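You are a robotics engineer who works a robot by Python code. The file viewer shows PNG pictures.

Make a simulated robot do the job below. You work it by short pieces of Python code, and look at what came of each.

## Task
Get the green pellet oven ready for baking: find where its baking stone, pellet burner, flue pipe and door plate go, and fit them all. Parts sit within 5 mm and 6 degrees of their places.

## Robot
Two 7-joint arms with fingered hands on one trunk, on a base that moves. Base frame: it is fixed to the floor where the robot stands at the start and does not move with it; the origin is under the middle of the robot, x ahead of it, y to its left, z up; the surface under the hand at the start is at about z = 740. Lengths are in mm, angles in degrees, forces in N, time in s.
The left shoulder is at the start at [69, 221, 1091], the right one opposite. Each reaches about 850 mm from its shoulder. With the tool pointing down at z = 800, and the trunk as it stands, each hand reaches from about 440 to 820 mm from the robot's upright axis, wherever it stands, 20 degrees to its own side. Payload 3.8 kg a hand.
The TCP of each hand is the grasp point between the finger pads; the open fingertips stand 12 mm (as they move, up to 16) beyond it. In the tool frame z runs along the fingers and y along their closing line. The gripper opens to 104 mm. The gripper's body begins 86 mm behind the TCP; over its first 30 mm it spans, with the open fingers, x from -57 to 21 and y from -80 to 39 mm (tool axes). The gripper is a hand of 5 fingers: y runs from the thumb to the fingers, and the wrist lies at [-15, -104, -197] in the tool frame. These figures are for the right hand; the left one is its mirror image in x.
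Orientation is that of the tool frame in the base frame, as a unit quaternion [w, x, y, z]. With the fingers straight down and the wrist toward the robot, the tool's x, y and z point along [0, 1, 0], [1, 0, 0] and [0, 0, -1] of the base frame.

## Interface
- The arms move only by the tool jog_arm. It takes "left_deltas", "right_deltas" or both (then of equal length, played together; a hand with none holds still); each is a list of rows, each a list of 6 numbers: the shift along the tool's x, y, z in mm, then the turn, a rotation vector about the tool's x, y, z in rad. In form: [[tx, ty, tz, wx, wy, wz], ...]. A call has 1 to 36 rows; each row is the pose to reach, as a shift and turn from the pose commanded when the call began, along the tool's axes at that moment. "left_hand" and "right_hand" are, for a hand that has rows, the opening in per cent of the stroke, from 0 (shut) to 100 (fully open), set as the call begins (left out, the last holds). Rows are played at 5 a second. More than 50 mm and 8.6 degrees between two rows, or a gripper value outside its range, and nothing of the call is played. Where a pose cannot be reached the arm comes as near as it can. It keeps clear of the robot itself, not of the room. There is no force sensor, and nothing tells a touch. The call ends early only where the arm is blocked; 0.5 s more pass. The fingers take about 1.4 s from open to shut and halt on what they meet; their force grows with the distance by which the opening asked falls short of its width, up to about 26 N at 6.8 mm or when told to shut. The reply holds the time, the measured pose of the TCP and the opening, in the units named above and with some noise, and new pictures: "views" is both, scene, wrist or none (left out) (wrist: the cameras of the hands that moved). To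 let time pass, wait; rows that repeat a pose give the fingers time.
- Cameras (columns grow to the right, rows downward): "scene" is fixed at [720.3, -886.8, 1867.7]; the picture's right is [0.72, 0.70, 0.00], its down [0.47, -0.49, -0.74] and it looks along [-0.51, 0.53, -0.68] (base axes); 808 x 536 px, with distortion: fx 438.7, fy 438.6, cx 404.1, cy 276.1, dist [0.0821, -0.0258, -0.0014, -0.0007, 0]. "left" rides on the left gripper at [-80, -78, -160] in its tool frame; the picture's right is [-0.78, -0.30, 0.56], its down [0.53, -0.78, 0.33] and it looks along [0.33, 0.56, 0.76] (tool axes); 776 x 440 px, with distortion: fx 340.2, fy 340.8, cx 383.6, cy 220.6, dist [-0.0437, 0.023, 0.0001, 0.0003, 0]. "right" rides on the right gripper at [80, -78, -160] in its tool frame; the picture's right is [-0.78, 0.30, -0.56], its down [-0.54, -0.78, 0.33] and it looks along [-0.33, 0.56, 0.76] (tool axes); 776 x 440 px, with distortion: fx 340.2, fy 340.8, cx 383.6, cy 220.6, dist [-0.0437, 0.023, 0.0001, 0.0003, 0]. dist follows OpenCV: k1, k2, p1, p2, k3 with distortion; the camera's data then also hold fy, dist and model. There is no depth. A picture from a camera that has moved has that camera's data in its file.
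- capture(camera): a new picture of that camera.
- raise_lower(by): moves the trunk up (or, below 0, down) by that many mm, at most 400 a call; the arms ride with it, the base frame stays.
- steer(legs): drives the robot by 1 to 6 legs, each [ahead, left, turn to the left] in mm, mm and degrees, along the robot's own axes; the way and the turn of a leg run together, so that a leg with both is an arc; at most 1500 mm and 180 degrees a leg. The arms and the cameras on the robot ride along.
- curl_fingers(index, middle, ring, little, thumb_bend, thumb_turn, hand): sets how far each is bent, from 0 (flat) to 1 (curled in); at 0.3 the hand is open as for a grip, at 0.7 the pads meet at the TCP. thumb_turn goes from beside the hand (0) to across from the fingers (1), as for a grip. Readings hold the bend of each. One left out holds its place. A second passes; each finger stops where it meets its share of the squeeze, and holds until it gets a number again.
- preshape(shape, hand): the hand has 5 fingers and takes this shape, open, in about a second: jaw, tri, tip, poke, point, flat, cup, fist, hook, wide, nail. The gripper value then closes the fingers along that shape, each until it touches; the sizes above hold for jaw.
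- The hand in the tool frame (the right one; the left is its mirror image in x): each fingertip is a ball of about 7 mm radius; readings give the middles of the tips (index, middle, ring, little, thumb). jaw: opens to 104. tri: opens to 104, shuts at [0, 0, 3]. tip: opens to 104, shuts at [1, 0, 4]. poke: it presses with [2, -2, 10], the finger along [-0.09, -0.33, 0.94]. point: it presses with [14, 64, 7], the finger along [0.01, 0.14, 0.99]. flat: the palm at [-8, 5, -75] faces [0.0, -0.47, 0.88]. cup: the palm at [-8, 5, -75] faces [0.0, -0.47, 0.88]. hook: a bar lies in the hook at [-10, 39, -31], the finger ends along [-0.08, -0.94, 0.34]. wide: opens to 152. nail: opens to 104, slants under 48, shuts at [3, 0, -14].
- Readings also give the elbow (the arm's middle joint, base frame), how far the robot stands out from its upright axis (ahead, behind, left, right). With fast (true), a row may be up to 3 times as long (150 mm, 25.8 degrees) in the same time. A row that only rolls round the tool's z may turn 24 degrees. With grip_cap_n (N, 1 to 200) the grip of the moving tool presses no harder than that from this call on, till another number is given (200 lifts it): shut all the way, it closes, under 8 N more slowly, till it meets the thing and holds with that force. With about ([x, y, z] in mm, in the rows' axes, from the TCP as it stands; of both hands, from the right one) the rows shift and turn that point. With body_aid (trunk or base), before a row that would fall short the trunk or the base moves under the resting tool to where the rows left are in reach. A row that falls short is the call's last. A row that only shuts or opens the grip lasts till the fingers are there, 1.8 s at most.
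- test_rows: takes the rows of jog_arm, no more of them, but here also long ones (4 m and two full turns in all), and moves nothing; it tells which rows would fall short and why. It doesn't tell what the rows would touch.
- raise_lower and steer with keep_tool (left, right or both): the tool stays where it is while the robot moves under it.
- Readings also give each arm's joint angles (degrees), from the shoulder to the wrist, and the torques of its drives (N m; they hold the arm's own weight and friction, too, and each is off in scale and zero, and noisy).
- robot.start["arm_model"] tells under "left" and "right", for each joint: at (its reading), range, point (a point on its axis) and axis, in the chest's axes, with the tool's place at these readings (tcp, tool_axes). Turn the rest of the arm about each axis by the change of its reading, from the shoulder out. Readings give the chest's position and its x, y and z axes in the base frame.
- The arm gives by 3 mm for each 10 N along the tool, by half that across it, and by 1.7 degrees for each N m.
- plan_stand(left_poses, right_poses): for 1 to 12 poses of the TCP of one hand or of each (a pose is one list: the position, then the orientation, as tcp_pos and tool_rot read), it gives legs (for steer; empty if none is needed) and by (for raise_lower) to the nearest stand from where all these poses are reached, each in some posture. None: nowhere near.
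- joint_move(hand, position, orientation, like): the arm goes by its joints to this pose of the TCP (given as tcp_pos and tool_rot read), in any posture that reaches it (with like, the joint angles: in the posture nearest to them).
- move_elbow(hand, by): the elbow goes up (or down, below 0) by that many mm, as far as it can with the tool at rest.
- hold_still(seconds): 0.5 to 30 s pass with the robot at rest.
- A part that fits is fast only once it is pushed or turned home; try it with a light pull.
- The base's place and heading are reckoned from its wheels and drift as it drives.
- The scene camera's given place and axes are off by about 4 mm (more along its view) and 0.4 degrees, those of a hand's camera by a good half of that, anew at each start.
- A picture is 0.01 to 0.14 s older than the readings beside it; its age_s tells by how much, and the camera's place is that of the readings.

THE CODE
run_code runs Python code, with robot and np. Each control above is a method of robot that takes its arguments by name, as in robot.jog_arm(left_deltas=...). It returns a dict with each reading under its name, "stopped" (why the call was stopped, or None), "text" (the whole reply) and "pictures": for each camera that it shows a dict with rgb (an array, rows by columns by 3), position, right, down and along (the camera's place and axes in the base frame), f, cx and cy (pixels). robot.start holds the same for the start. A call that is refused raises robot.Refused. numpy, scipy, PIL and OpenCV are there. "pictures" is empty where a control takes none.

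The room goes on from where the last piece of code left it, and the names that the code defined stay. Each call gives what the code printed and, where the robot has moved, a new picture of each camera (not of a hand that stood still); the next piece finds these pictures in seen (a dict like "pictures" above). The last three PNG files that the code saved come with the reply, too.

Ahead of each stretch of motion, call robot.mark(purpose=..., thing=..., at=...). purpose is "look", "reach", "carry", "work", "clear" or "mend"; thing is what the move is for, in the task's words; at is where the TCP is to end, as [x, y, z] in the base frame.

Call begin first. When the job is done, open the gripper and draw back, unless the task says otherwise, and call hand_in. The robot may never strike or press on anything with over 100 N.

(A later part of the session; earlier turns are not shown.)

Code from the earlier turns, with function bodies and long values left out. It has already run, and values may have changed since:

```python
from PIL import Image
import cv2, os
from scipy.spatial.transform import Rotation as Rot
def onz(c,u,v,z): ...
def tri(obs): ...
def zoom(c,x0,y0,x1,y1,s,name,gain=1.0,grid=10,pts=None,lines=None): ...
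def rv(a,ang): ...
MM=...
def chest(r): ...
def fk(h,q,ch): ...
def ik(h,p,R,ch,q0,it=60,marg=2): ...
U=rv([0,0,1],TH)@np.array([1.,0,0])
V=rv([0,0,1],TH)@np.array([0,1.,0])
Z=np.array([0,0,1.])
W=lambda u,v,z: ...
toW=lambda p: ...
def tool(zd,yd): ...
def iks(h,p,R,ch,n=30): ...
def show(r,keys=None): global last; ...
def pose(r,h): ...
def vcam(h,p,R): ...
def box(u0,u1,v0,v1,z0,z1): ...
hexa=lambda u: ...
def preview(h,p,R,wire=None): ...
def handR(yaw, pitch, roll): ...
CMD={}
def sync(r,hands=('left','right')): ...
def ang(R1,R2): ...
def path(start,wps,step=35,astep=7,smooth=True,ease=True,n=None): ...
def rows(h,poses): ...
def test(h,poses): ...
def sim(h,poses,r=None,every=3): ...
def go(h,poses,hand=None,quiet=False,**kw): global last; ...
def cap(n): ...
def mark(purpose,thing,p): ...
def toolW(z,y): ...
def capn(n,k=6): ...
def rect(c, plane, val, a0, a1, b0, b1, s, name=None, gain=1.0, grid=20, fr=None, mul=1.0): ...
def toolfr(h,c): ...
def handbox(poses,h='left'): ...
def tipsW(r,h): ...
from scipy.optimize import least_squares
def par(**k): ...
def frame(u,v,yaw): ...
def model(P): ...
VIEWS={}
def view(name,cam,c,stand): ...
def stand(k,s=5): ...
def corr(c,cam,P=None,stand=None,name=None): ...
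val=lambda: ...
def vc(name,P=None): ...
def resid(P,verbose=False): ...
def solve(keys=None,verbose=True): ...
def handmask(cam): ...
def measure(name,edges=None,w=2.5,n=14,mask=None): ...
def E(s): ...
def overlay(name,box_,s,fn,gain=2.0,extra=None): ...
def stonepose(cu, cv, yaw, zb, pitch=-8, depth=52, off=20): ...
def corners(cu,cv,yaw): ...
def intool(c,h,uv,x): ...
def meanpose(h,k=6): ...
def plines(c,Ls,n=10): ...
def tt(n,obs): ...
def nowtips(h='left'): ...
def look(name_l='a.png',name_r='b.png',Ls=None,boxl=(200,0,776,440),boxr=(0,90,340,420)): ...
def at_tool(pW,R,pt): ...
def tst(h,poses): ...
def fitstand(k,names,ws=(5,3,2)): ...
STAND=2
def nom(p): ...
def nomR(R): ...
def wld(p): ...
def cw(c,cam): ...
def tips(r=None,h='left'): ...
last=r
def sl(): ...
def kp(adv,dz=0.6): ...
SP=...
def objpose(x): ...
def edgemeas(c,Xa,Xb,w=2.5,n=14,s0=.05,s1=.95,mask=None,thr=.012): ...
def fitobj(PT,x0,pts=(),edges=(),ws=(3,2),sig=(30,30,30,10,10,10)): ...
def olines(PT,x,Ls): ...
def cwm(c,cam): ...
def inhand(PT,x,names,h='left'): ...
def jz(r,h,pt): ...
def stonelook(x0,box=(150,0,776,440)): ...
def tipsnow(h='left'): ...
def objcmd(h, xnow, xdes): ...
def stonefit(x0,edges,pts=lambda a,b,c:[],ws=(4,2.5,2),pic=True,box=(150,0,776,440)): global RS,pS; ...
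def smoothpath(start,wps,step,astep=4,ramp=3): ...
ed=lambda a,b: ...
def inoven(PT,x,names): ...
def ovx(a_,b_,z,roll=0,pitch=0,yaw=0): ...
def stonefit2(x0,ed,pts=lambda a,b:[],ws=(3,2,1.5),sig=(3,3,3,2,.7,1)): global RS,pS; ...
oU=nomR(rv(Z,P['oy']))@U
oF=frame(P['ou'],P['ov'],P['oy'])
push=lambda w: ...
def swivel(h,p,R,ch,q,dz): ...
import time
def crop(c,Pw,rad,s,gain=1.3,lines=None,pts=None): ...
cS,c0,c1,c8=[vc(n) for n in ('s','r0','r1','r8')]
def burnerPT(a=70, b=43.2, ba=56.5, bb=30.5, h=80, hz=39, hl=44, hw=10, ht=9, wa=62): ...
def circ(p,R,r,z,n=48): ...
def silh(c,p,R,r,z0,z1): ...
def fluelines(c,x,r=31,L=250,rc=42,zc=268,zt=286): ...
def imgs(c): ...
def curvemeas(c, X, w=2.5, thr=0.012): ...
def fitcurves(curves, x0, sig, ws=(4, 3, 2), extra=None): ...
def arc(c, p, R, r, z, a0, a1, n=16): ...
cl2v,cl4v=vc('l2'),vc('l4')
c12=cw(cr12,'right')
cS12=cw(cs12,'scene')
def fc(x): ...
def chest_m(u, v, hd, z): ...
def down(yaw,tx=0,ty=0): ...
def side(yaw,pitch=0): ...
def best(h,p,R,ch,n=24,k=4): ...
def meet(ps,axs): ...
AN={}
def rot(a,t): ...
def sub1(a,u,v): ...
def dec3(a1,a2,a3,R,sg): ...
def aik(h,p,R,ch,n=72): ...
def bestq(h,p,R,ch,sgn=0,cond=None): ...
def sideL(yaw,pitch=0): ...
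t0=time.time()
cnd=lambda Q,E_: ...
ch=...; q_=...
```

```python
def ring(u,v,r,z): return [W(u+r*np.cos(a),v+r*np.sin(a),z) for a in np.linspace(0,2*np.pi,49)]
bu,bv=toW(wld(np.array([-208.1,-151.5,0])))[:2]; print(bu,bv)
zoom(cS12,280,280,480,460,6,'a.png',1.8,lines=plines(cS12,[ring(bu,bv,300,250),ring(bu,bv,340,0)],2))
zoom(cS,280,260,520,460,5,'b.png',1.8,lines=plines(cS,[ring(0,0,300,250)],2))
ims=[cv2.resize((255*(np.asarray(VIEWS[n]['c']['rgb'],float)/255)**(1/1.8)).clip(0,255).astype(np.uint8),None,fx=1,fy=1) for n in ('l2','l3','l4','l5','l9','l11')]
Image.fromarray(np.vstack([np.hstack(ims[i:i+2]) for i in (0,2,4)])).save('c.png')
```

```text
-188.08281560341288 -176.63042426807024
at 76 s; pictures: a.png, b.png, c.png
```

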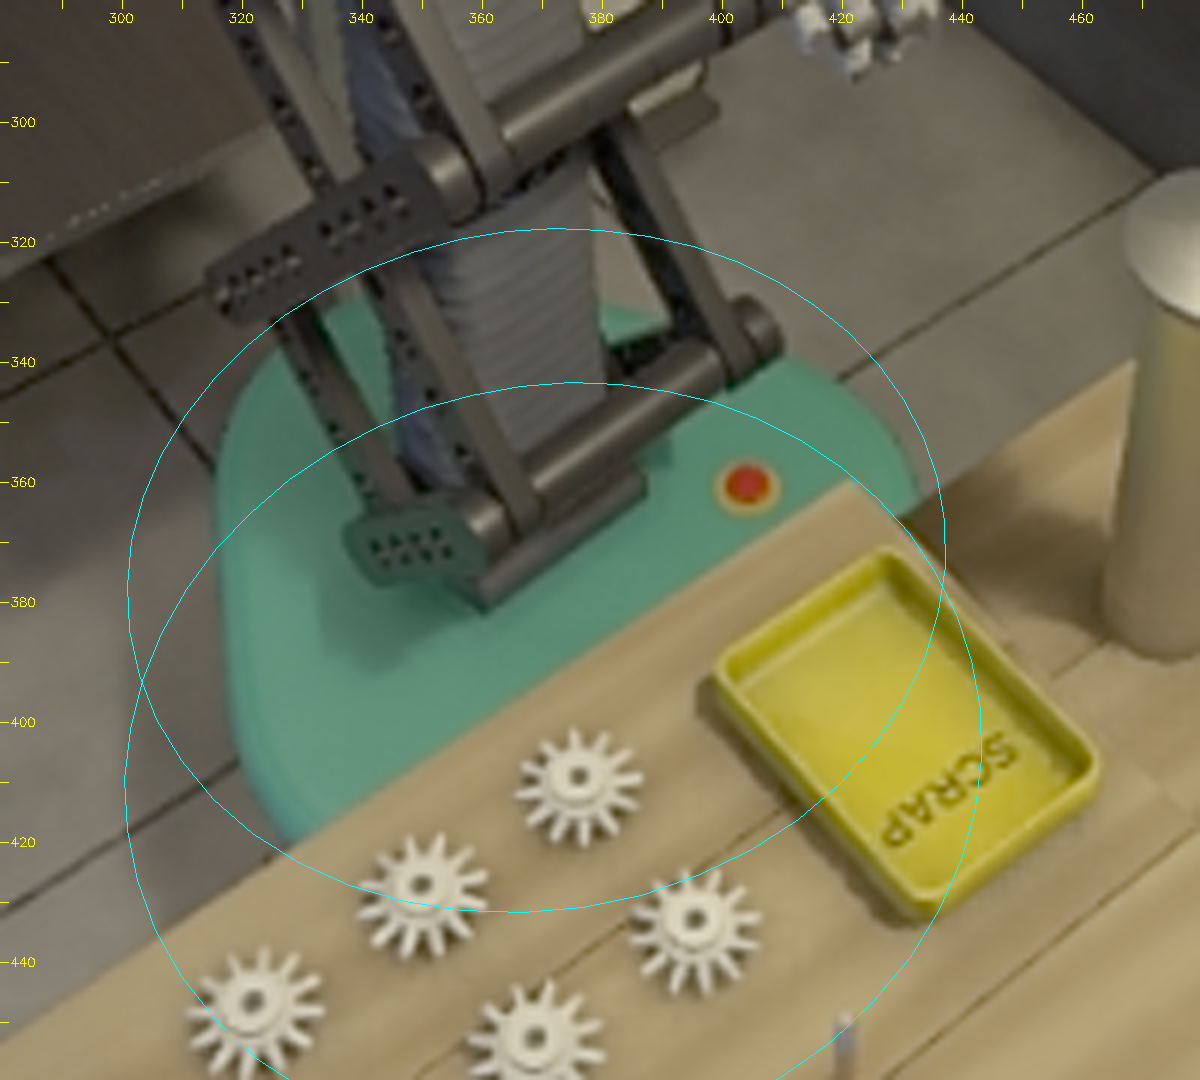

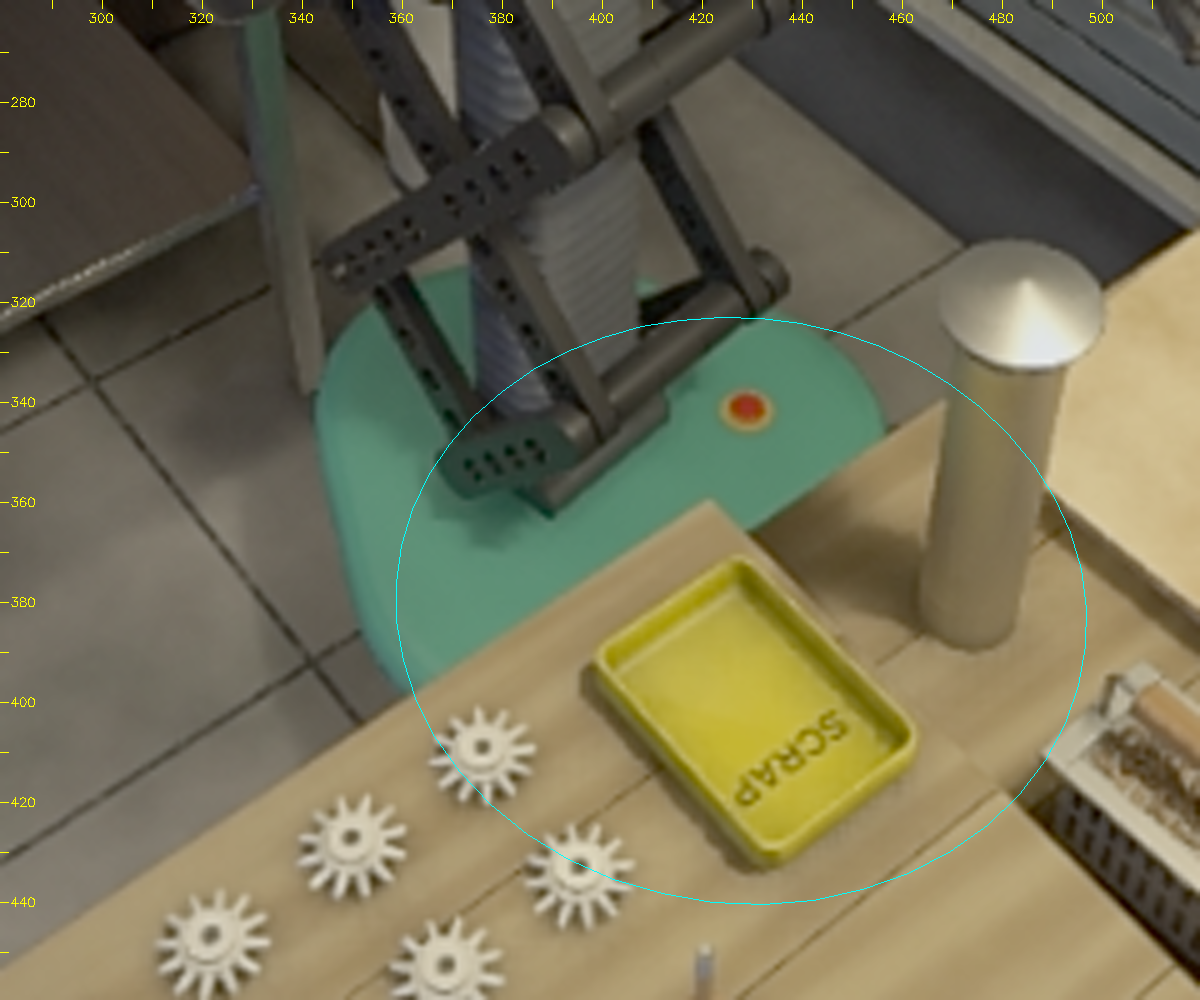

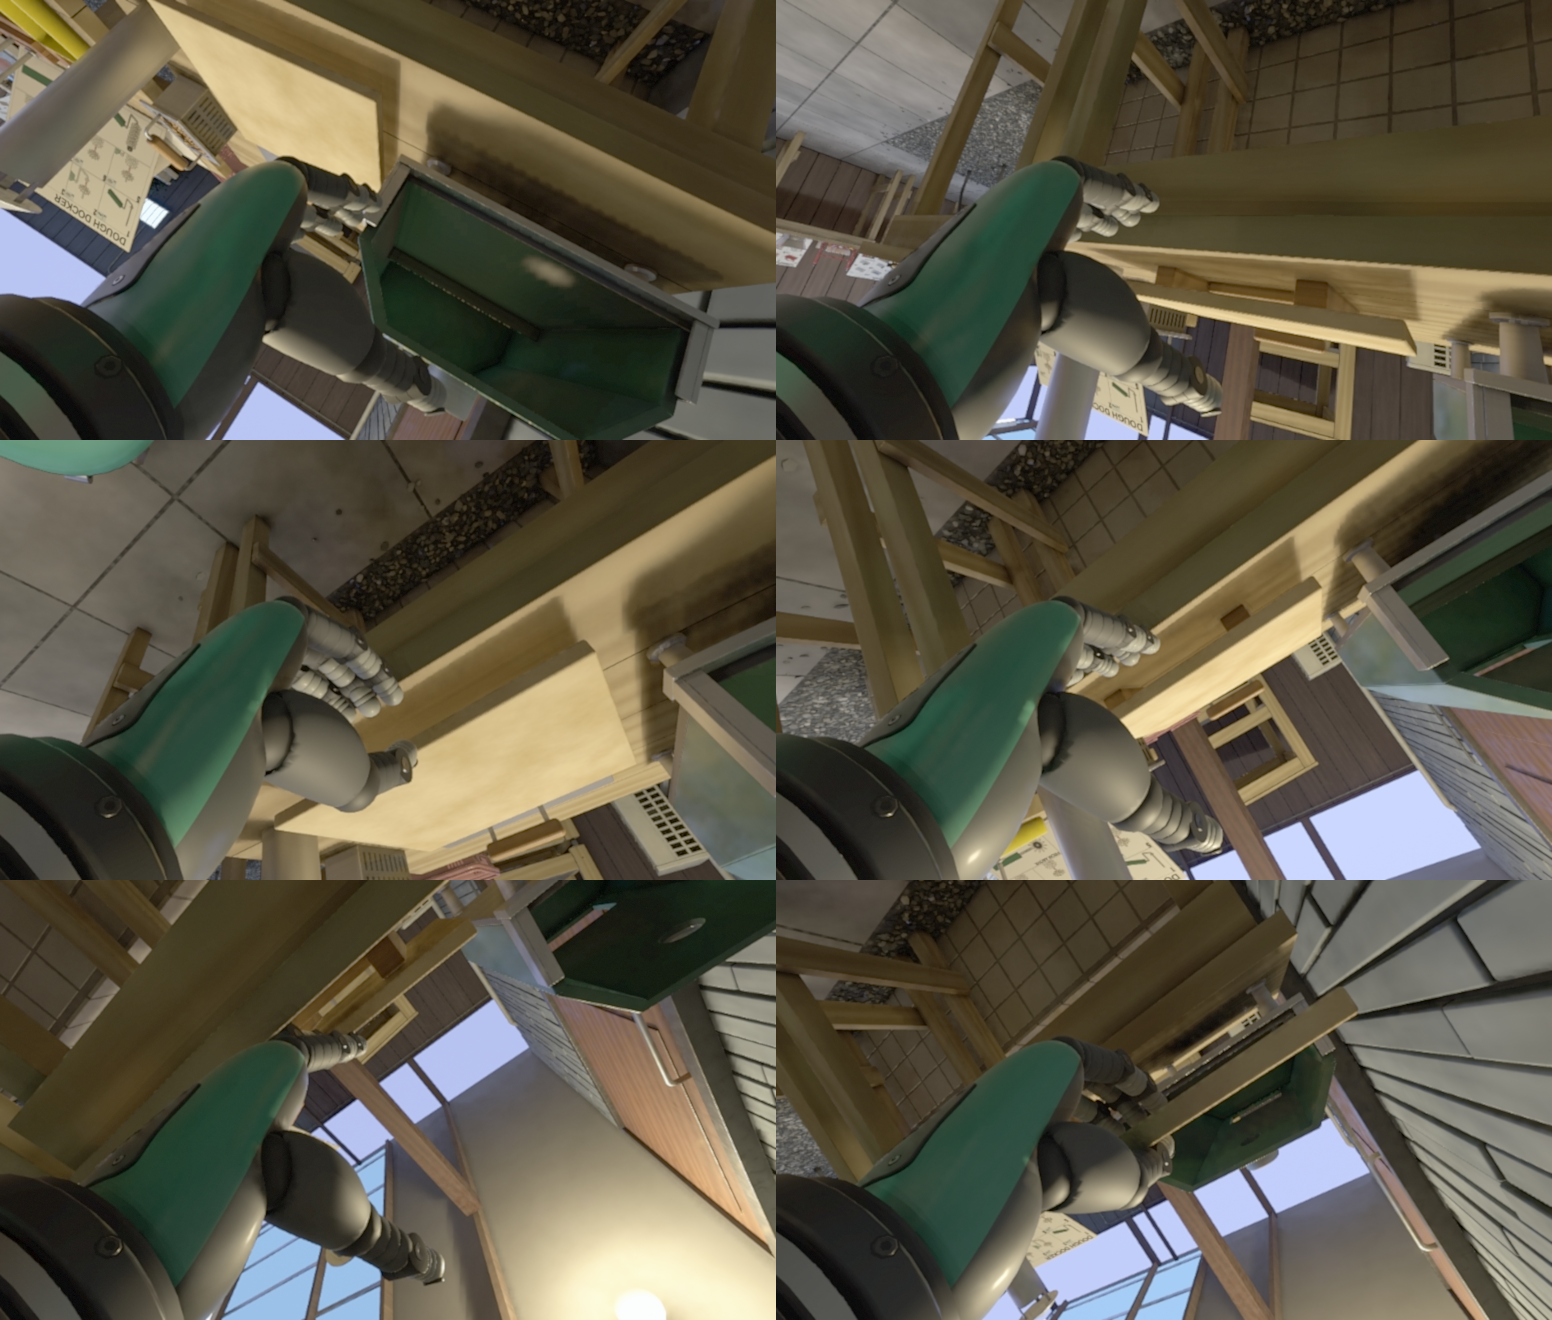

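```python
print('leg feet',toW(onz(cl4v,248,77,0)),toW(onz(cl4v,264,79,0)),toW(onz(cl4v,222,104,0)),'base corner',[toW(onz(cl4v,a,b,200))-toW(np.array([-188,0,0])) for a,b in ((145,2),(120,24),(70,36),(5,36))])
KP=[('bpick',W(540,-178,858),down(-86.8)),('bplace',W(634,374.5,971),down(-.5)),('babove',W(634,374.5,1065),down(-.5)),('fpick',W(353,-146,1010),down(-75)),('fabove',W(392,376.5,1245),down(-10)),('dpick',W(611,40,783),down(-.6))]
res=[]
for u in (-90,-60,-40):
  for v in (-140,-100,-60):
    for hd in (-12,-5,3):
      for z in (1170,1210,1250):
        ch=chest_m(u,v,hd,z); o=[bestq('left',p,R,ch,-1,cnd)[0] for n,p,R in KP]; res.append((min(o),u,v,hd,z,np.round(o)))
res.sort(key=lambda a:-a[0])
for z in (1170,1210,1250):
    for r_ in [a for a in res if a[4]==z][:5]: print(r_[1:])
```

```text
leg feet [ 268.3 -184.6    0. ] [ 296.6 -159.7    0. ] [ 271.6 -288.     0. ] base corner [array([ 229.6, -107.1,  200. ]), array([ 223. , -165.4,  200. ]), array([ 186.9, -239. ,  200. ]), array([ 134.2, -307.3,  200. ])]
(-90, -60, -12, 1170, array([36., 51., 47., 30., 33., 61.]))
(-60, -60, -5, 1170, array([28., 55., 51., 30., 34., 54.]))
(-40, -60, -5, 1170, array([33., 60., 52., 26., 34., 57.]))
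(-60, -100, -5, 1170, array([36., 46., 41., 26., 33., 59.]))
(-90, -100, -12, 1170, array([44., 41., 35., 26., 32., 65.]))
(-90, -100, -12, 1210, array([35., 33., 32., 28., 35., 58.]))
(-60, -100, -5, 1210, array([30., 39., 38., 28., 37., 54.]))
(-40, -60, -5, 1210, array([27., 58., 55., 28., 36., 52.]))
(-60, -60, -12, 1210, array([37., 59., 55., 26., 33., 61.]))
(-40, -100, -5, 1210, array([35., 50., 49., 24., 36., 58.]))
(-40, -100, -5, 1250, array([27., 41., 44., 27., 38., 51.]))
(-60, -60, -12, 1250, array([26., 52., 55., 29., 35., 54.]))
(-40, -60, -12, 1250, array([35., 61., 58., 25., 33., 58.]))
(-60, -100, -12, 1250, array([38., 43., 46., 25., 35., 57.]))
(-40, -140, -5, 1250, array([36., 24., 30., 24., 39., 56.]))
at 76 s; pictures: none, as the robot has not moved
```

```python
def handpts(h,op=104):
    s=1 if h=='left' else -1; t=op/2+7
    P=[(-6,t,3,8),(11,t,4,8),(28,t,0,8),(43,t-2,-19,8),(0,-t,2,9),(-6,t+7,-30,10),(11,t+7,-30,10),(28,t+7,-30,10),(43,t-2,-45,10),(-5,35,-70,14),(20,35,-70,14),(42,30,-75,14),(0,-t+2,-35,13),(0,-50,-70,20),(0,-20,-110,28),(30,-20,-110,28),(15,-60,-150,42),(15,-104,-197,48),(-80,-78,-160,28)]
    P=np.array(P,float); P[:,0]*=s; return P
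def sdbox(P,lo,hi):
    d=np.maximum(np.array(lo)-P,P-np.array(hi)); return np.linalg.norm(np.maximum(d,0),axis=1)+np.minimum(d.max(1),0)
def sdcyl(P,u,v,r,z0,z1):
    d=np.c_[np.hypot(P[:,0]-u,P[:,1]-v)-r,np.maximum(z0-P[:,2],P[:,2]-z1)]; return np.linalg.norm(np.maximum(d,0),axis=1)+np.minimum(d.max(1),0)
def sdoven(P):
    a=sdbox(P,(312,230,739),(694,524,931)); n=np.array([61,52.4])/np.hypot(61,52.4); b=(np.abs(P[:,1]-376)-94)*n[0]+(P[:,2]-931)*n[1]
    return np.minimum(np.minimum(np.maximum(a,b),sdbox(P,(299,224,780),(313,531,791))),np.minimum(sdbox(P,(303,224,780),(313,242,856)),sdbox(P,(303,512,780),(313,531,856))))
OBS=dict(table=lambda P:sdbox(P,(231,-240,600),(800,560,739)),bench=lambda P:sdbox(P,(225,-900,600),(800,-240,800)),card=lambda P:sdbox(P,(560,-700,700),(760,-290,1020)),wall=lambda P:609-P[:,1],oven=sdoven,
  collar=lambda P:sdcyl(P,392,376.5,27,930,960),flue=lambda P:np.minimum(sdcyl(P,353,-146,30,739,1010),sdcyl(P,353,-146,44,1012,1031)),rest=lambda P:sdbox(P,(305,-24,739),(462,145,766)),
  burner=lambda P:sdbox(P,(468,-226,739),(612,-130,822)),door=lambda P:np.minimum(sdbox(P,(548,-106,739),(687,185,745)),sdbox(P,(600,-22,739),(622,102,793))))
def toWs(P): P=np.atleast_2d(P); return np.c_[P@U,P@V,P[:,2]]
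def clearance(h,poses,qs=None,ch=None,op=104,extra=None,skip=()):
    H=handpts(h,op); out={}
    for i,(p,R) in enumerate(poses):
        X=p+H[:,:3]@R.T; rr=H[:,3]; nm=['hand%d'%k for k in range(len(H))]
        if qs is not None:
            pts=fk(h,qs[i],ch)[2]; X=np.vstack([X,np.linspace(pts[3],pts[5],6)]); rr=np.r_[rr,62,45,38,35,35,40]; nm+=['arm%d'%k for k in range(6)]
        if extra is not None: X=np.vstack([X,p+extra[:,:3]@R.T]); rr=np.r_[rr,extra[:,3]]; nm+=['load%d'%k for k in range(len(extra))]
        Xw=toWs(X)
        for k,f in OBS.items():
            if k in skip: continue
            d=f(Xw)-rr; j=d.argmin()
            if k not in out or d[j]<out[k][0]: out[k]=(round(float(d[j])),i,nm[j])
    return {k:v for k,v in out.items() if v[0]<120}
def follow(h,poses,ch,q):
    qs=[];es=[]
    for p,R in poses: q,e,ea,pts=ik(h,p,R,ch,q); qs.append(q); es.append(e)
    return np.array(qs),np.array(es)
ST=(-40,-90,-8); chF=chest_m(*ST,1249); ch0=chest(last); q0=np.array(last['left_joint angles'])
pR,RR_=W(500,-60,1090),down(-70)
m_,qR,e_=bestq('left',pR,RR_,chF,-1,cnd); print('ready',m_,qR,e_)
for n,p,R in KP: print(n,bestq('left',p,R,chF,-1,cnd))
pR0,RR0,_,_=fk('left',qR,ch0); print('ready at this stand',toW(pR0),toW(RR0[:,2]),toW(RR0[:,1]))
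pb=CMD['left'][0]-oU*75+Z*25; Rb=CMD['left'][1]
back=path(CMD['left'],[(CMD['left'][0]-oU*30+Z*2,Rb),(pb,Rb)],step=30,ease=False); qs,es=follow('left',back,ch0,q0); print(qs,es); print(tst('left',back))
for s in np.linspace(0,1,13):
    q=qs[-1]*(1-s)+qR*s; p,R,pts,_=fk('left',q,ch0); print(round(s,2),q,toW(p),'z',np.round(toW(R[:,2])*100),'y',np.round(toW(R[:,1])*100),clearance('left',[(p,R)],[q],ch0))
```

```text
ready 51.72609346928351 [ 91.3  46.9 -81.5  92.3 100.5 -62.  -18.9] [ 260.1  286.2 1245.4]
bpick (np.float64(32.87497315527307), array([ 73.9,   9.9, -90.1,  40.8, 113.9, -51.6, -62.7]), array([ 291.4,  107.8, 1151.9]))
bplace (np.float64(49.29443978241369), array([ 50.6,  46.4, -13.5,  51.3,  49. , -64.4, -13.1]), array([ 213.6,  306.4, 1129.9]))
babove (np.float64(51.97157473438136), array([ 75.7,  61.1, -56.2,  54. ,  74.6, -63. ,  -4. ]), array([ 207. ,  344.7, 1214.8]))
fpick (np.float64(25.351673982584998), array([ 48. ,  33.8, -49.4, 118.6,  62.4, -78.2,  -1.9]), array([ 226.9,  240.8, 1080.7]))
fabove (np.float64(36.26285410515223), array([ 70.8, 107.7, -41.2, 100.7, 104.7, -78.7,  -3. ]), array([  -2.3,  414.9, 1294.2]))
dpick (np.float64(55.36439137291626), array([ 64.1,  32.4, -89.1,  61.1,  39.6, -41.2,  61.1]), array([ 260.8,  223.6, 1121.5]))
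ready at this stand [ 336.3  -42.  1090.4] [ 0. -0. -1.] [ 0.5 -0.9  0. ]
[[  58.1   77.2 -104.5   69.1 -152.2  -27.2   56.2]
 [  56.9   82.2 -103.9   75.  -150.6  -26.8   53.1]
 [  57.2   87.8 -103.9   81.  -151.4  -26.2   52.5]] [0. 0. 0.]
every row is in reach
0.0 [  57.2   87.8 -103.9   81.  -151.4  -26.2   52.5] [235.9 375.6 874.6] z [ 97. -25.   3.] y [   2.   -6. -100.] {'table': (62, 0, 'hand5'), 'wall': (84, 0, 'hand18'), 'oven': (55, 0, 'hand0'), 'collar': (119, 0, 'hand4')}
0.08 [  60.1   84.4 -102.1   81.9 -130.4  -29.2   46.6] [295.8 360.6 930. ] z [96. -9. 25.] y [ 22. -26. -94.] {'table': (110, 0, 'hand5'), 'wall': (109, 0, 'hand18'), 'oven': (-9, 0, 'hand0'), 'collar': (72, 0, 'hand0')}
0.17 [  62.9   80.9 -100.2   82.9 -109.4  -32.2   40.6] [342.3 357.9 984.6] z [91. 12. 41.] y [ 42. -42. -81.] {'oven': (-24, 0, 'hand5'), 'collar': (8, 0, 'hand0')}
0.25 [ 65.8  77.5 -98.3  83.8 -88.4 -35.2  34.7] [ 376.2  364.3 1030.1] z [81. 35. 47.] y [ 59. -51. -63.] {'oven': (27, 0, 'hand9'), 'collar': (17, 0, 'hand5')}
0.33 [ 68.6  74.1 -96.4  84.7 -67.4 -38.2  28.7] [ 399.6  373.8 1060.5] z [70. 57. 43.] y [ 72. -54. -44.] {'oven': (59, 0, 'hand18'), 'collar': (47, 0, 'hand9')}
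0.42 [ 71.4  70.7 -94.6  85.7 -46.4 -41.2  22.8] [ 415.7  378.5 1073.1] z [59. 75. 30.] y [ 81. -52. -28.] {'oven': (44, 0, 'hand18'), 'collar': (74, 0, 'hand9')}
0.5 [ 74.3  67.3 -92.7  86.6 -25.4 -44.1  16.8] [ 427.2  370.5 1069.6] z [49. 87.  8.] y [ 86. -47. -17.] {'oven': (43, 0, 'hand18'), 'collar': (97, 0, 'hand13')}
0.58 [ 77.1  63.9 -90.8  87.6  -4.4 -47.1  10.9] [ 435.   343.8 1055.4] z [ 42.  89. -17.] y [ 89. -44. -11.] {'oven': (68, 0, 'hand18'), 'collar': (93, 0, 'hand4')}
0.67 [ 79.9  60.5 -89.   88.5  16.6 -50.1   4.9] [ 438.   295.  1038.4] z [ 36.  83. -43.] y [ 89. -44. -10.] {'oven': (87, 0, 'hand0'), 'collar': (79, 0, 'hand4')}
0.75 [ 82.8  57.1 -87.1  89.5  37.6 -53.1  -1. ] [ 433.   225.3 1027.2] z [ 30.  68. -67.] y [ 87. -49. -11.] {'oven': (92, 0, 'hand4'), 'collar': (110, 0, 'hand4')}
0.83 [ 85.6  53.7 -85.2  90.4  58.5 -56.1  -7. ] [ 416.3  139.7 1029.4] z [ 23.  47. -85.] y [ 80. -59. -11.] {}
0.92 [ 88.4  50.3 -83.3  91.3  79.5 -59.1 -12.9] [ 384.5   47.1 1049.9] z [ 13.  23. -96.] y [ 68. -72.  -8.] {'flue': (104, 0, 'hand5')}
1.0 [ 91.3  46.9 -81.5  92.3 100.5 -62.  -18.9] [ 336.3  -42.  1090.4] z [   0.   -0. -100.] y [ 52. -85.   0.] {'flue': (49, 0, 'hand0')}
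at 76 s; pictures: scene
```

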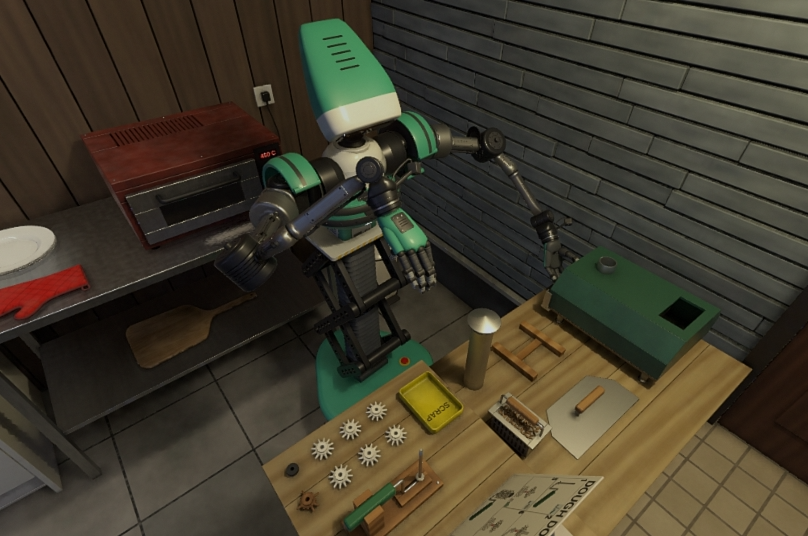

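```python
m_,qR,e_=bestq('left',W(500,-60,1100),down(-70),chF,-1,cnd); pR0,RR0,_,_=fk('left',qR,ch0)
qa=qs[-1].copy()
ss=[.12,.28,.45,.62,.8,1]; q6s=[-23,-21,-21,-26,-40,qR[5]]
posW=[(228,352,935),(245,310,1010),(280,240,1070),(315,160,1098),(335,65,1102),toW(pR0)]
wps=[(CMD['left'][0]-oU*30+Z*2,Rb),(pb,Rb)]; q=qa.copy()
for s,a6,pw in zip(ss,q6s,posW):
    # place the TCP with the first four joints, the wrist joints being given
    q[4:]=qa[4:]*(1-s)+qR[4:]*s; q[5]=a6; qn=qa[:4]*(1-s)+qR[:4]*s
    f=lambda x:np.r_[fk('left',np.r_[x,q[4:]],ch0)[0]-W(*pw),(x-qn)*.05]
    q[:4]=least_squares(f,qn).x; p,R,pts,_=fk('left',q,ch0); wps.append((p,R)); print(q,toW(p),toW(pts[3]))
P1=path(CMD['left'],wps,step=36,astep=7.6); print(len(P1))
q1,es=follow('left',P1,ch0,q0)
for i in range(0,len(P1),2): print(i,toW(P1[i][0]),q1[i],round(es[i],1),toW(fk('left',q1[i],ch0)[2][3]))
print(clearance('left',P1[3:],q1[3:],ch0)); print(robot.test_rows(left_deltas=rows('left',P1))['text'][:900])
```

```text
[  59.3   97.6 -103.5   99.7 -121.   -23.    44. ] [228. 352. 935.] [-206.4  335.5 1247.3]
[  64.7  103.5 -100.2  117.5  -80.6  -21.    32.6] [ 245.  310. 1010.] [-231.8  331.4 1261.7]
[ 72.2 101.  -94.8 128.1 -37.7 -21.   20.5] [ 280.  240. 1070.] [-220.   333.7 1254.5]
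[ 79.4  90.8 -89.8 130.1   5.3 -26.    8.4] [ 315.  160. 1098.] [-169.2  336.8 1241.5]
[ 87.4  73.7 -85.1 123.4  50.8 -40.   -4.5] [ 335.   65. 1102.] [ -83.2  321.6 1239.5]
[ 92.5  46.8 -81.5  92.  101.3 -62.9 -18.7] [ 336.3  -42.  1100.4] [  32.9  249.1 1250.6]
28
0 [293.2 375.1 850.3] [  58.9   75.5 -104.9   67.2 -153.   -27.3   57.7] 0.0 [-114.1  323.4 1184.9]
2 [233.8 374.9 880.7] [  57.5   89.  -103.8   82.6 -151.   -25.9   52.9] 0.0 [-170.7  335.8 1222.1]
4 [227.8 360.8 916.9] [  58.9   95.2 -103.8   94.  -133.9  -23.5   48.5] 0.0 [-196.6  336.2 1240.5]
6 [229.1 346.8 946.5] [  62.8   99.  -105.8  102.9 -114.5  -22.4   42. ] 0.0 [-213.4  334.7 1249.2]
8 [236.7 328.1 983. ] [  67.7  102.3 -106.4  111.8  -95.3  -20.8   36. ] 0.0 [-228.9  332.2 1254.6]
10 [ 248.9  301.7 1020. ] [  71.6  104.1 -104.6  119.5  -75.1  -19.5   30.3] 0.0 [-237.3  330.5 1256.3]
12 [ 267.2  265.9 1053.3] [ 72.6 103.1 -99.3 125.5 -51.8 -19.8  23.4] 0.0 [-231.   331.8 1255.9]
14 [ 286.9  225.9 1077.1] [ 72.2  99.5 -92.7 129.  -30.4 -21.6  19.2] 0.0 [-212.6  334.7 1252.9]
16 [ 308.5  179.9 1094.7] [ 71.9  93.6 -85.2 130.1  -5.6 -24.2  12.3] 0.0 [-183.   336.9 1245.8]
18 [ 323.   127.7 1100.1] [ 74.4  85.6 -80.3 129.4  21.8 -30.3   2.4] 0.0 [-143.8  334.9 1235.8]
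20 [ 333.6   74.7 1101.9] [ 79.9  75.5 -78.5 124.8  46.2 -39.4  -4.8] 0.0 [ -93.4  324.5 1230.5]
22 [ 338.6   31.3 1102. ] [ 84.8  65.8 -77.7 116.6  66.8 -48.  -10.2] 0.0 [ -46.4  306.2 1233.1]
24 [ 339.9   -7.5 1101.6] [ 87.5  55.9 -76.9 105.4  83.6 -56.6 -14.7] 0.0 [  -2.9  279.9 1236.7]
26 [ 337.3  -37.  1100.7] [ 88.2  47.6 -75.9  94.2  96.  -64.1 -17.7] 0.0 [  29.2  252.6 1237. ]
{'table': (88, 0, 'hand5'), 'wall': (98, 0, 'hand18'), 'oven': (46, 5, 'hand1'), 'flue': (59, 24, 'hand0')}
every row is in reach
left fingertips at the last pose, as now bent (base frame): [[342.0, -129.0, 1096.0], [357.0, -123.0, 1096.0], [372.0, -117.0, 1100.0], [386.0, -112.0, 1114.0], [309.0, -43.0, 1097.0]]
at 76 s; pictures: scene
```

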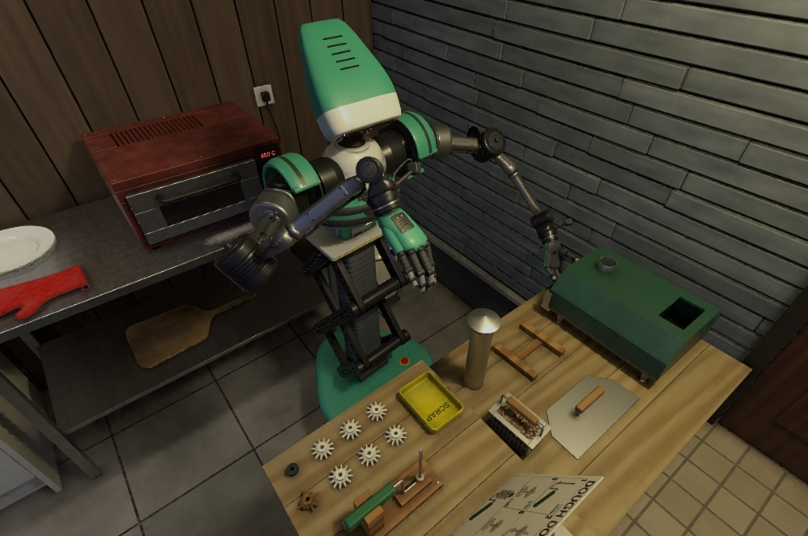

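```python
P0=path(CMD['left'],[(CMD['left'][0]-oU*30+Z*2,Rb),(pb,Rb)],step=30,n=4)
mark('clear','baking stone',pb)
r=go('left',P0)
cl13=capn('left',5); zoom(cl13,300,0,776,440,3,'a.png',1.7)
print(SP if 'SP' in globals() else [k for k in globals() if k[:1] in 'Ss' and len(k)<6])
```

```text
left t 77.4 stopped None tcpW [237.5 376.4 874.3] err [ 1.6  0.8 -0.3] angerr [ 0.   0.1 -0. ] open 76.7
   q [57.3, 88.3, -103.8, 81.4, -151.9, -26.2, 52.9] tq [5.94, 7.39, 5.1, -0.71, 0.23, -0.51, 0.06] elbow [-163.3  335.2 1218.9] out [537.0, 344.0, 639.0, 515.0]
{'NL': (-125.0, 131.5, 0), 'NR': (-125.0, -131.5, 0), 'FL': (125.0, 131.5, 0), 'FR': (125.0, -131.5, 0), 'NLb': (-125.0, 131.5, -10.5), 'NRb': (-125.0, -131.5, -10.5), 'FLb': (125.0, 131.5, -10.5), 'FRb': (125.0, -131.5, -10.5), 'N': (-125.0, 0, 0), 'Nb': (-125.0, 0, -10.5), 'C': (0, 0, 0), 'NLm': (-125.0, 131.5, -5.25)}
at 77 s; pictures: scene, left, a.png
```

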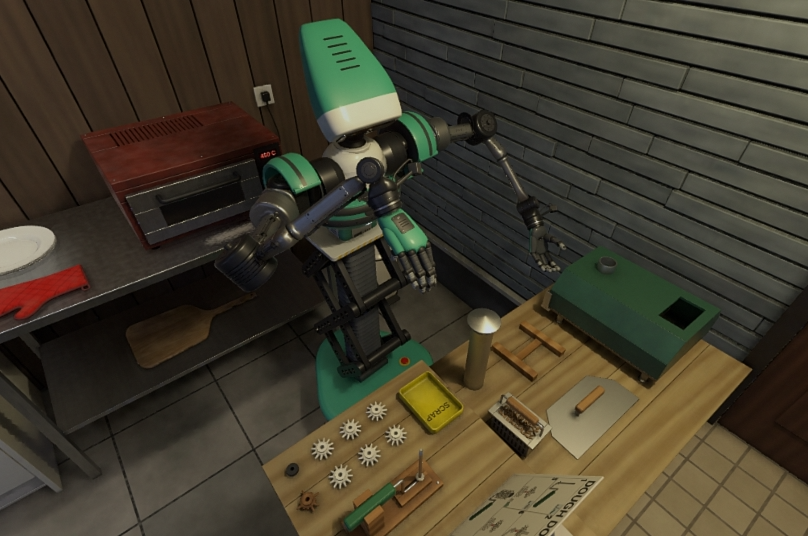

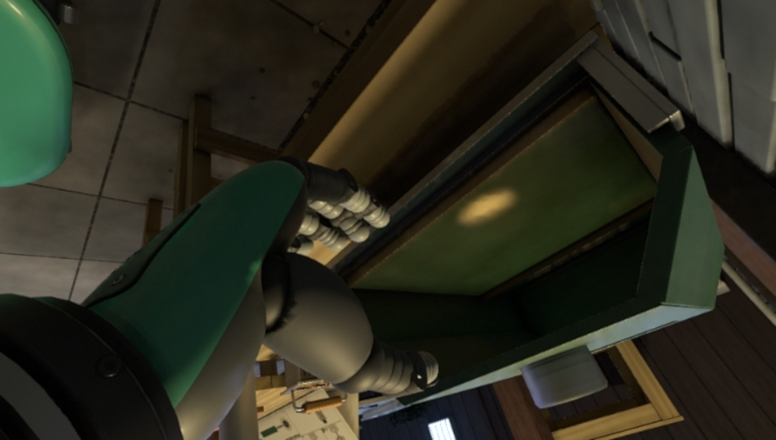

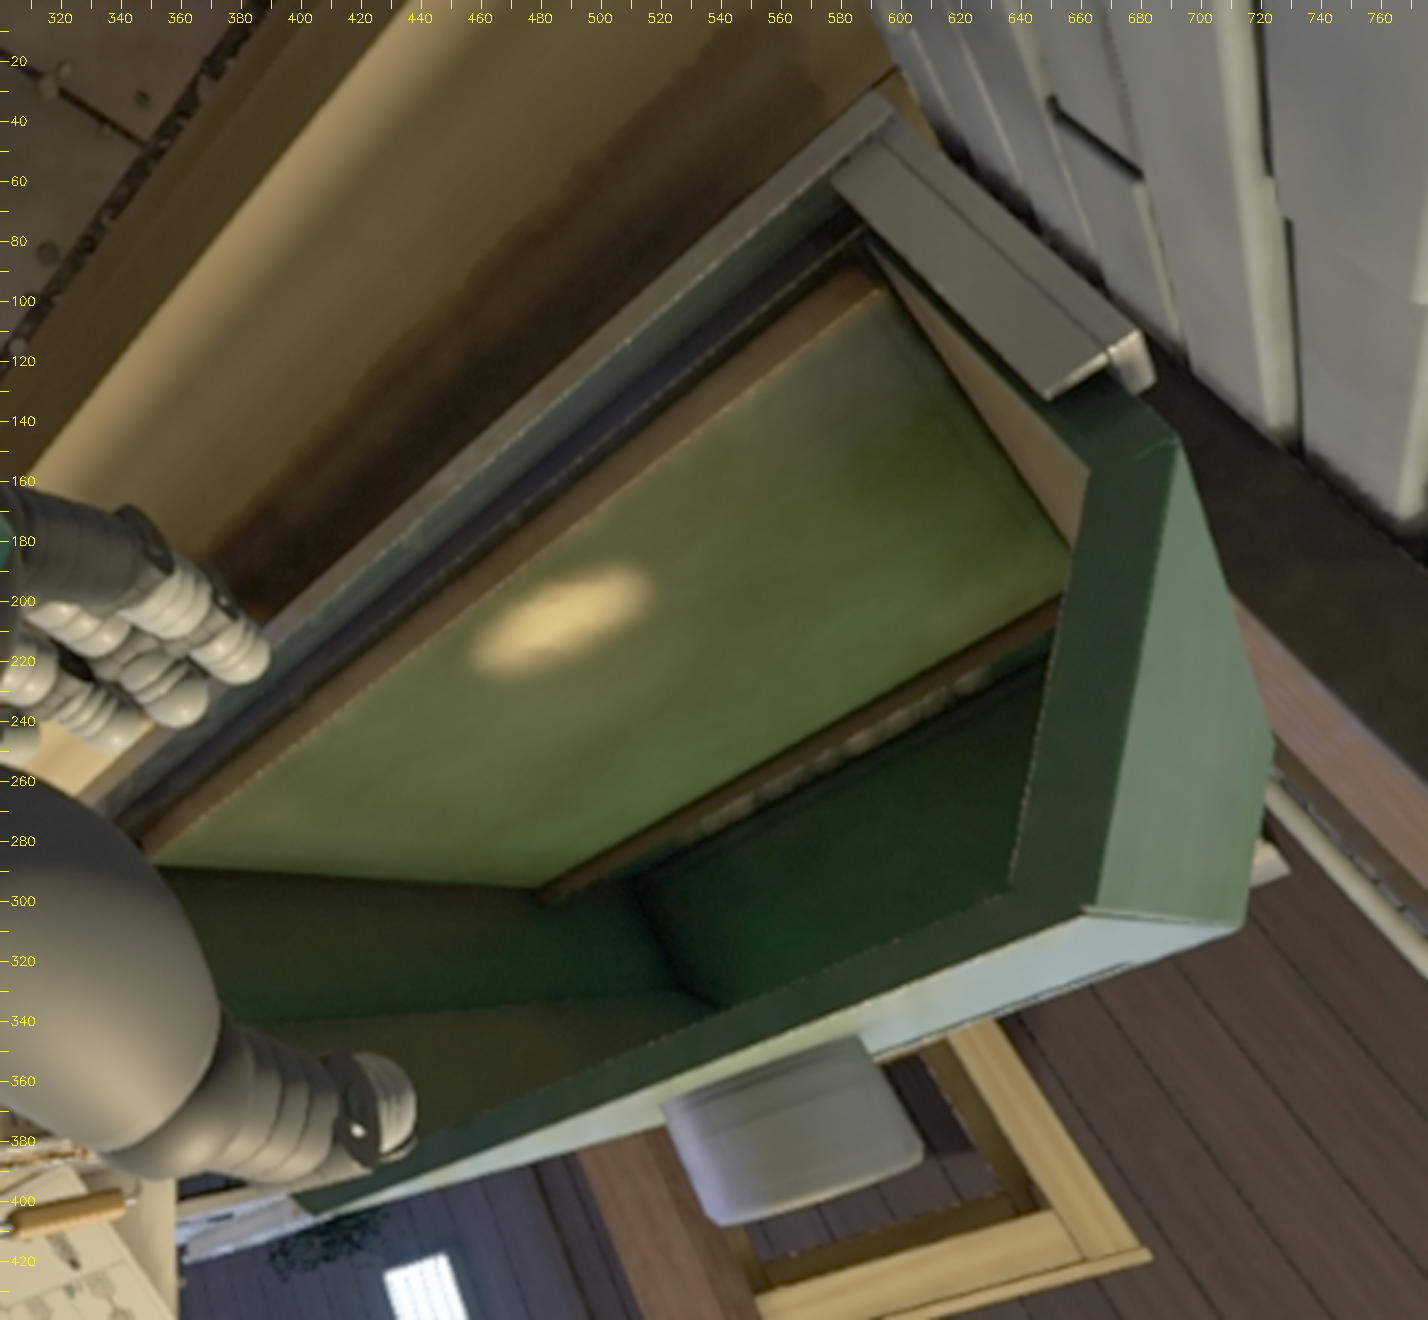

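```python
c=cwm(cl13,'left'); P=val(); M=model(P)
pC=oF(P['cu'],0,0)
L=[[M[k] for k in s.split()] for s in ['roofFR roofFL eaveFL eaveBL roofBL roofFL','ledgeTR ledgeTL','floorR floorL ieaveL','giBL giTL goTL goBL','barR barL']]
xs=ovx(4.7+125,-1,P['zf']+10.5)
zoom(c,330,20,750,430,3.4,'a.png',1.9,lines=plines(c,L+olines(SP,xs,['NR NL FL FR NR'])))
fr=lambda a,b,z: pC+rv(Z,np.degrees(np.arctan2(*toW(pC-c['position'])[1::-1])))@(U*a+V*b)+Z*z
rect(c,'u',0,45,-45,915,975,12,'b.png',1.7,10,fr)
print(VIEWS['l11']['edges'])
```

```text
[('tL', 'tR', 0.02, 0.45), ('ledgeBL', 'ledgeBR', 0.02, 0.6), ('roofFL', 'roofFR'), ('eaveFL', 'roofFL'), ('eaveFR', 'roofFR'), ('goBL', 'goTL', 0.75, 0.98)]
at 77 s; pictures: a.png, b.png
```

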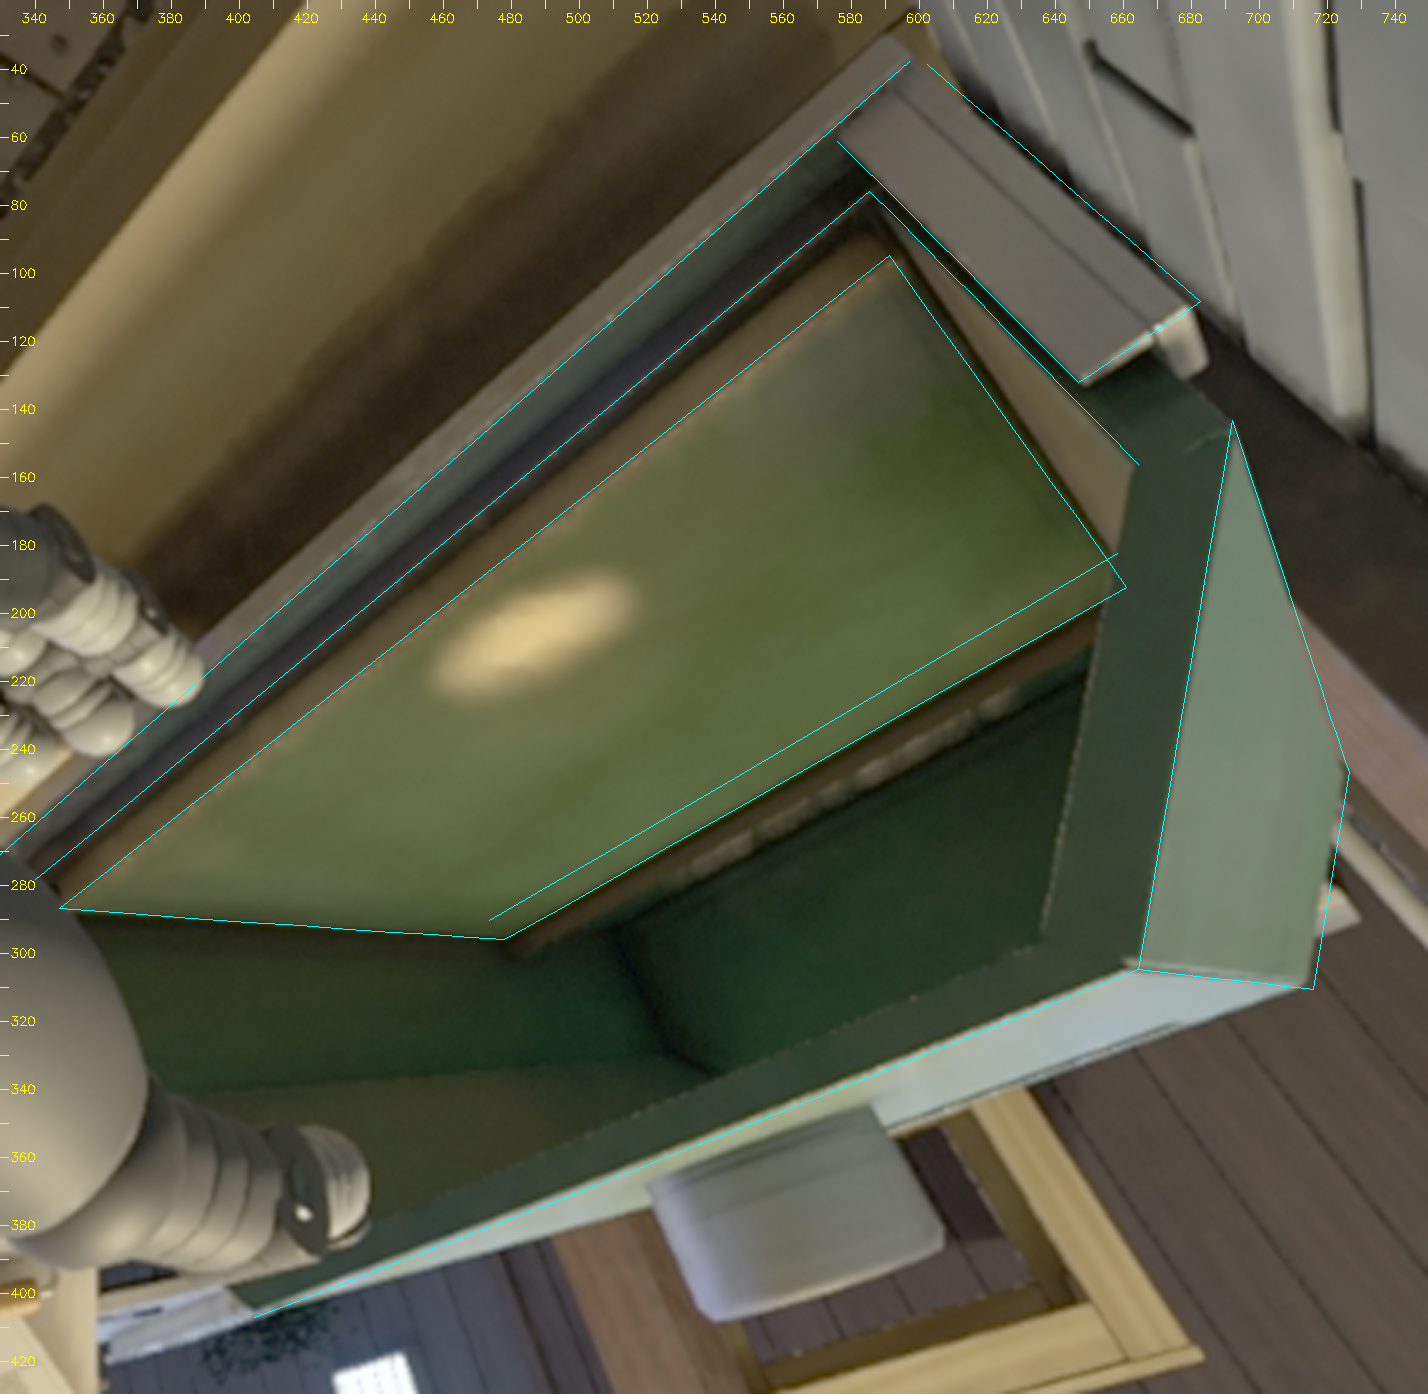

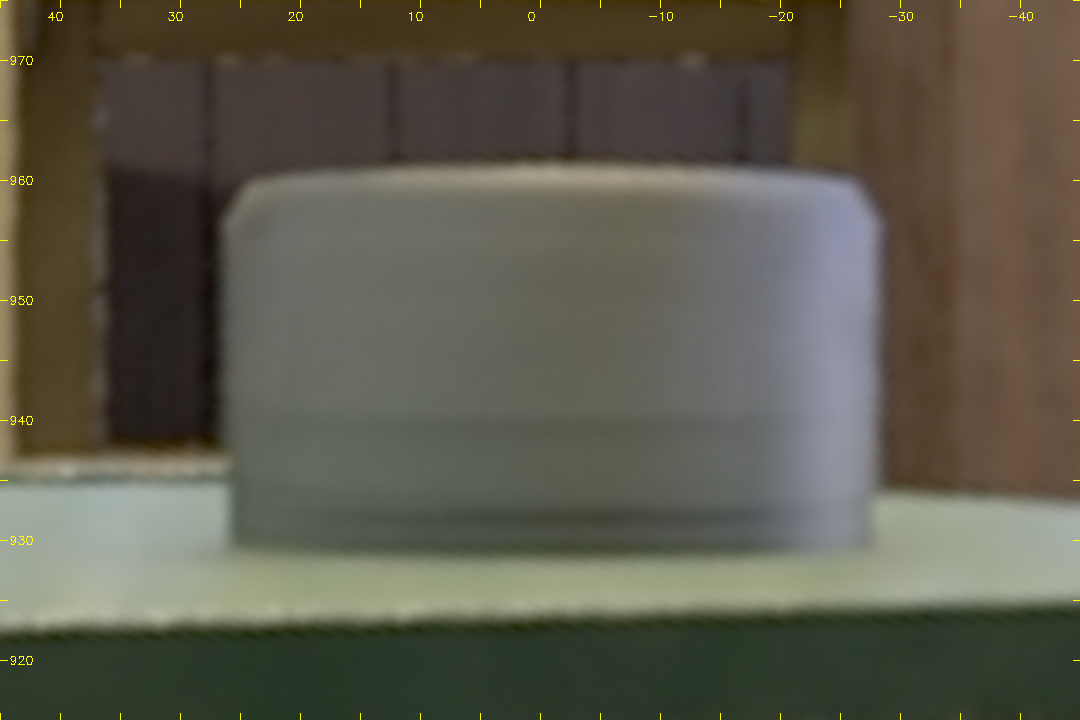

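```python
P1=path(CMD['left'],wps[2:],step=38,astep=7.8); q1,es=follow('left',P1,chest(last),np.array(last['left_joint angles']))
print(len(P1),es.max(),clearance('left',P1,q1,ch0),tst('left',P1))
mark('reach','pellet burner',W(540,-178,858))
r=go('left',P1,hand=56); show(r)
```

```text
25 0.027556301650245765 {'table': (70, 0, 'hand5'), 'wall': (89, 0, 'hand18'), 'oven': (45, 6, 'hand0'), 'flue': (59, 24, 'hand0')} every row is in reach
left t 82.9 stopped None tcpW [ 335.2  -44.4 1100.6] err [-1.2 -2.3  0.2] angerr [ 0.   0.  -0.4] open 58.0
   q [90.5, 46.9, -78.4, 92.9, 99.8, -64.4, -18.2] tq [14.68, 1.0, 8.04, 0.73, 0.26, 0.84, 0.06] elbow [  32.6  251.7 1238.8] out [597.0, 344.0, 487.0, 515.0]
t 82.9 stopped None
left tcpW [ 335.2  -44.4 1100.6] open 58.0 q [90.5, 46.9, -78.4, 92.9, 99.8, -64.4, -18.2] elbowW [  32.6  251.7 1238.8]
right tcpW [ 285.8 -335.7 1247.6] open 103.6 q [92.5, 52.2, -53.5, 114.1, -108.3, 103.4, -127.6] elbowW [  64.3 -601.8 1260.6]
base [-208.0, -151.5, -4.3] out [597.0, 344.0, 487.0, 515.0] chest [-221.4, -153.9, 1246.6] [0.0518, -0.0036, 0.9987] travel [-318.0, 138.0]
at 83 s; pictures: scene, left
```

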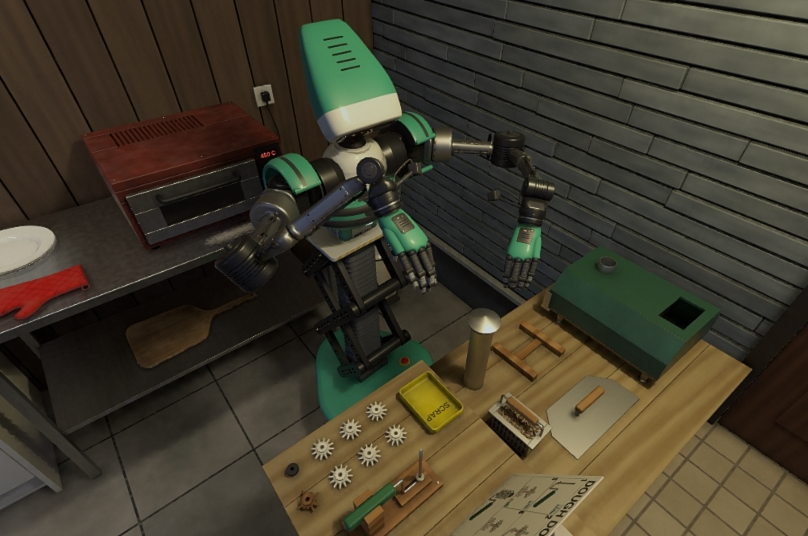

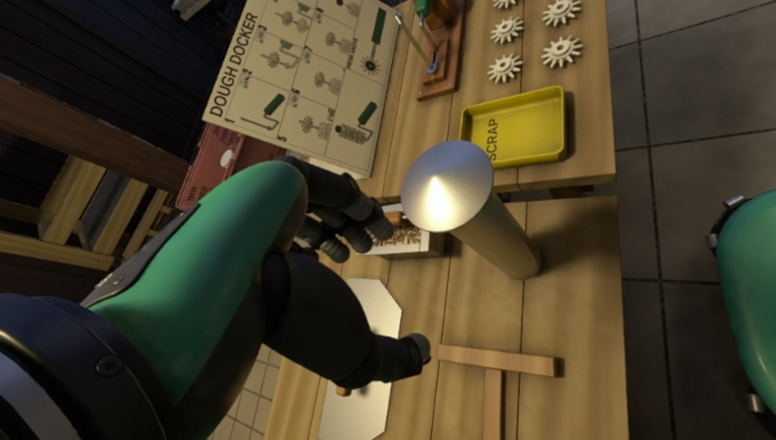

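```python
cl14=capn('left',5); c14=cwm(cl14,'left'); VIEW14=c14
for nm,obs in dict(top=[(c12,402,57),(cS12,603.5,476.5),(c14,204,120)],bot=[(c12,304,177),(cS12,510,474),(c14,371,177)]).items():
    p,e=tri(obs); print(nm,toW(p),e)
def leg_to(u,v,hd):
    x,y,h=last['robot x, y, heading']; p=wld(np.array([x,y,0.])); h=h+val()[f'st{STAND}_h']; th=hd-7.3-h
    d=rv(Z,-h-th/2)@(W(u,v,0)-p); k=np.sinc(np.radians(th)/2/np.pi); return [round(float(d[0]/k),1),round(float(d[1]/k),1),round(float(th),1)]
print(leg_to(*ST))
```

```text
top [ 771.1 -293.8 1065.2] [2.7, 3.2, 3.0]
bot [ 617.8 -295.5  802.7] [2.1, 2.9, 1.8]
[144.3, 93.0, -11.1]
at 83 s; pictures: none, as the robot has not moved
```

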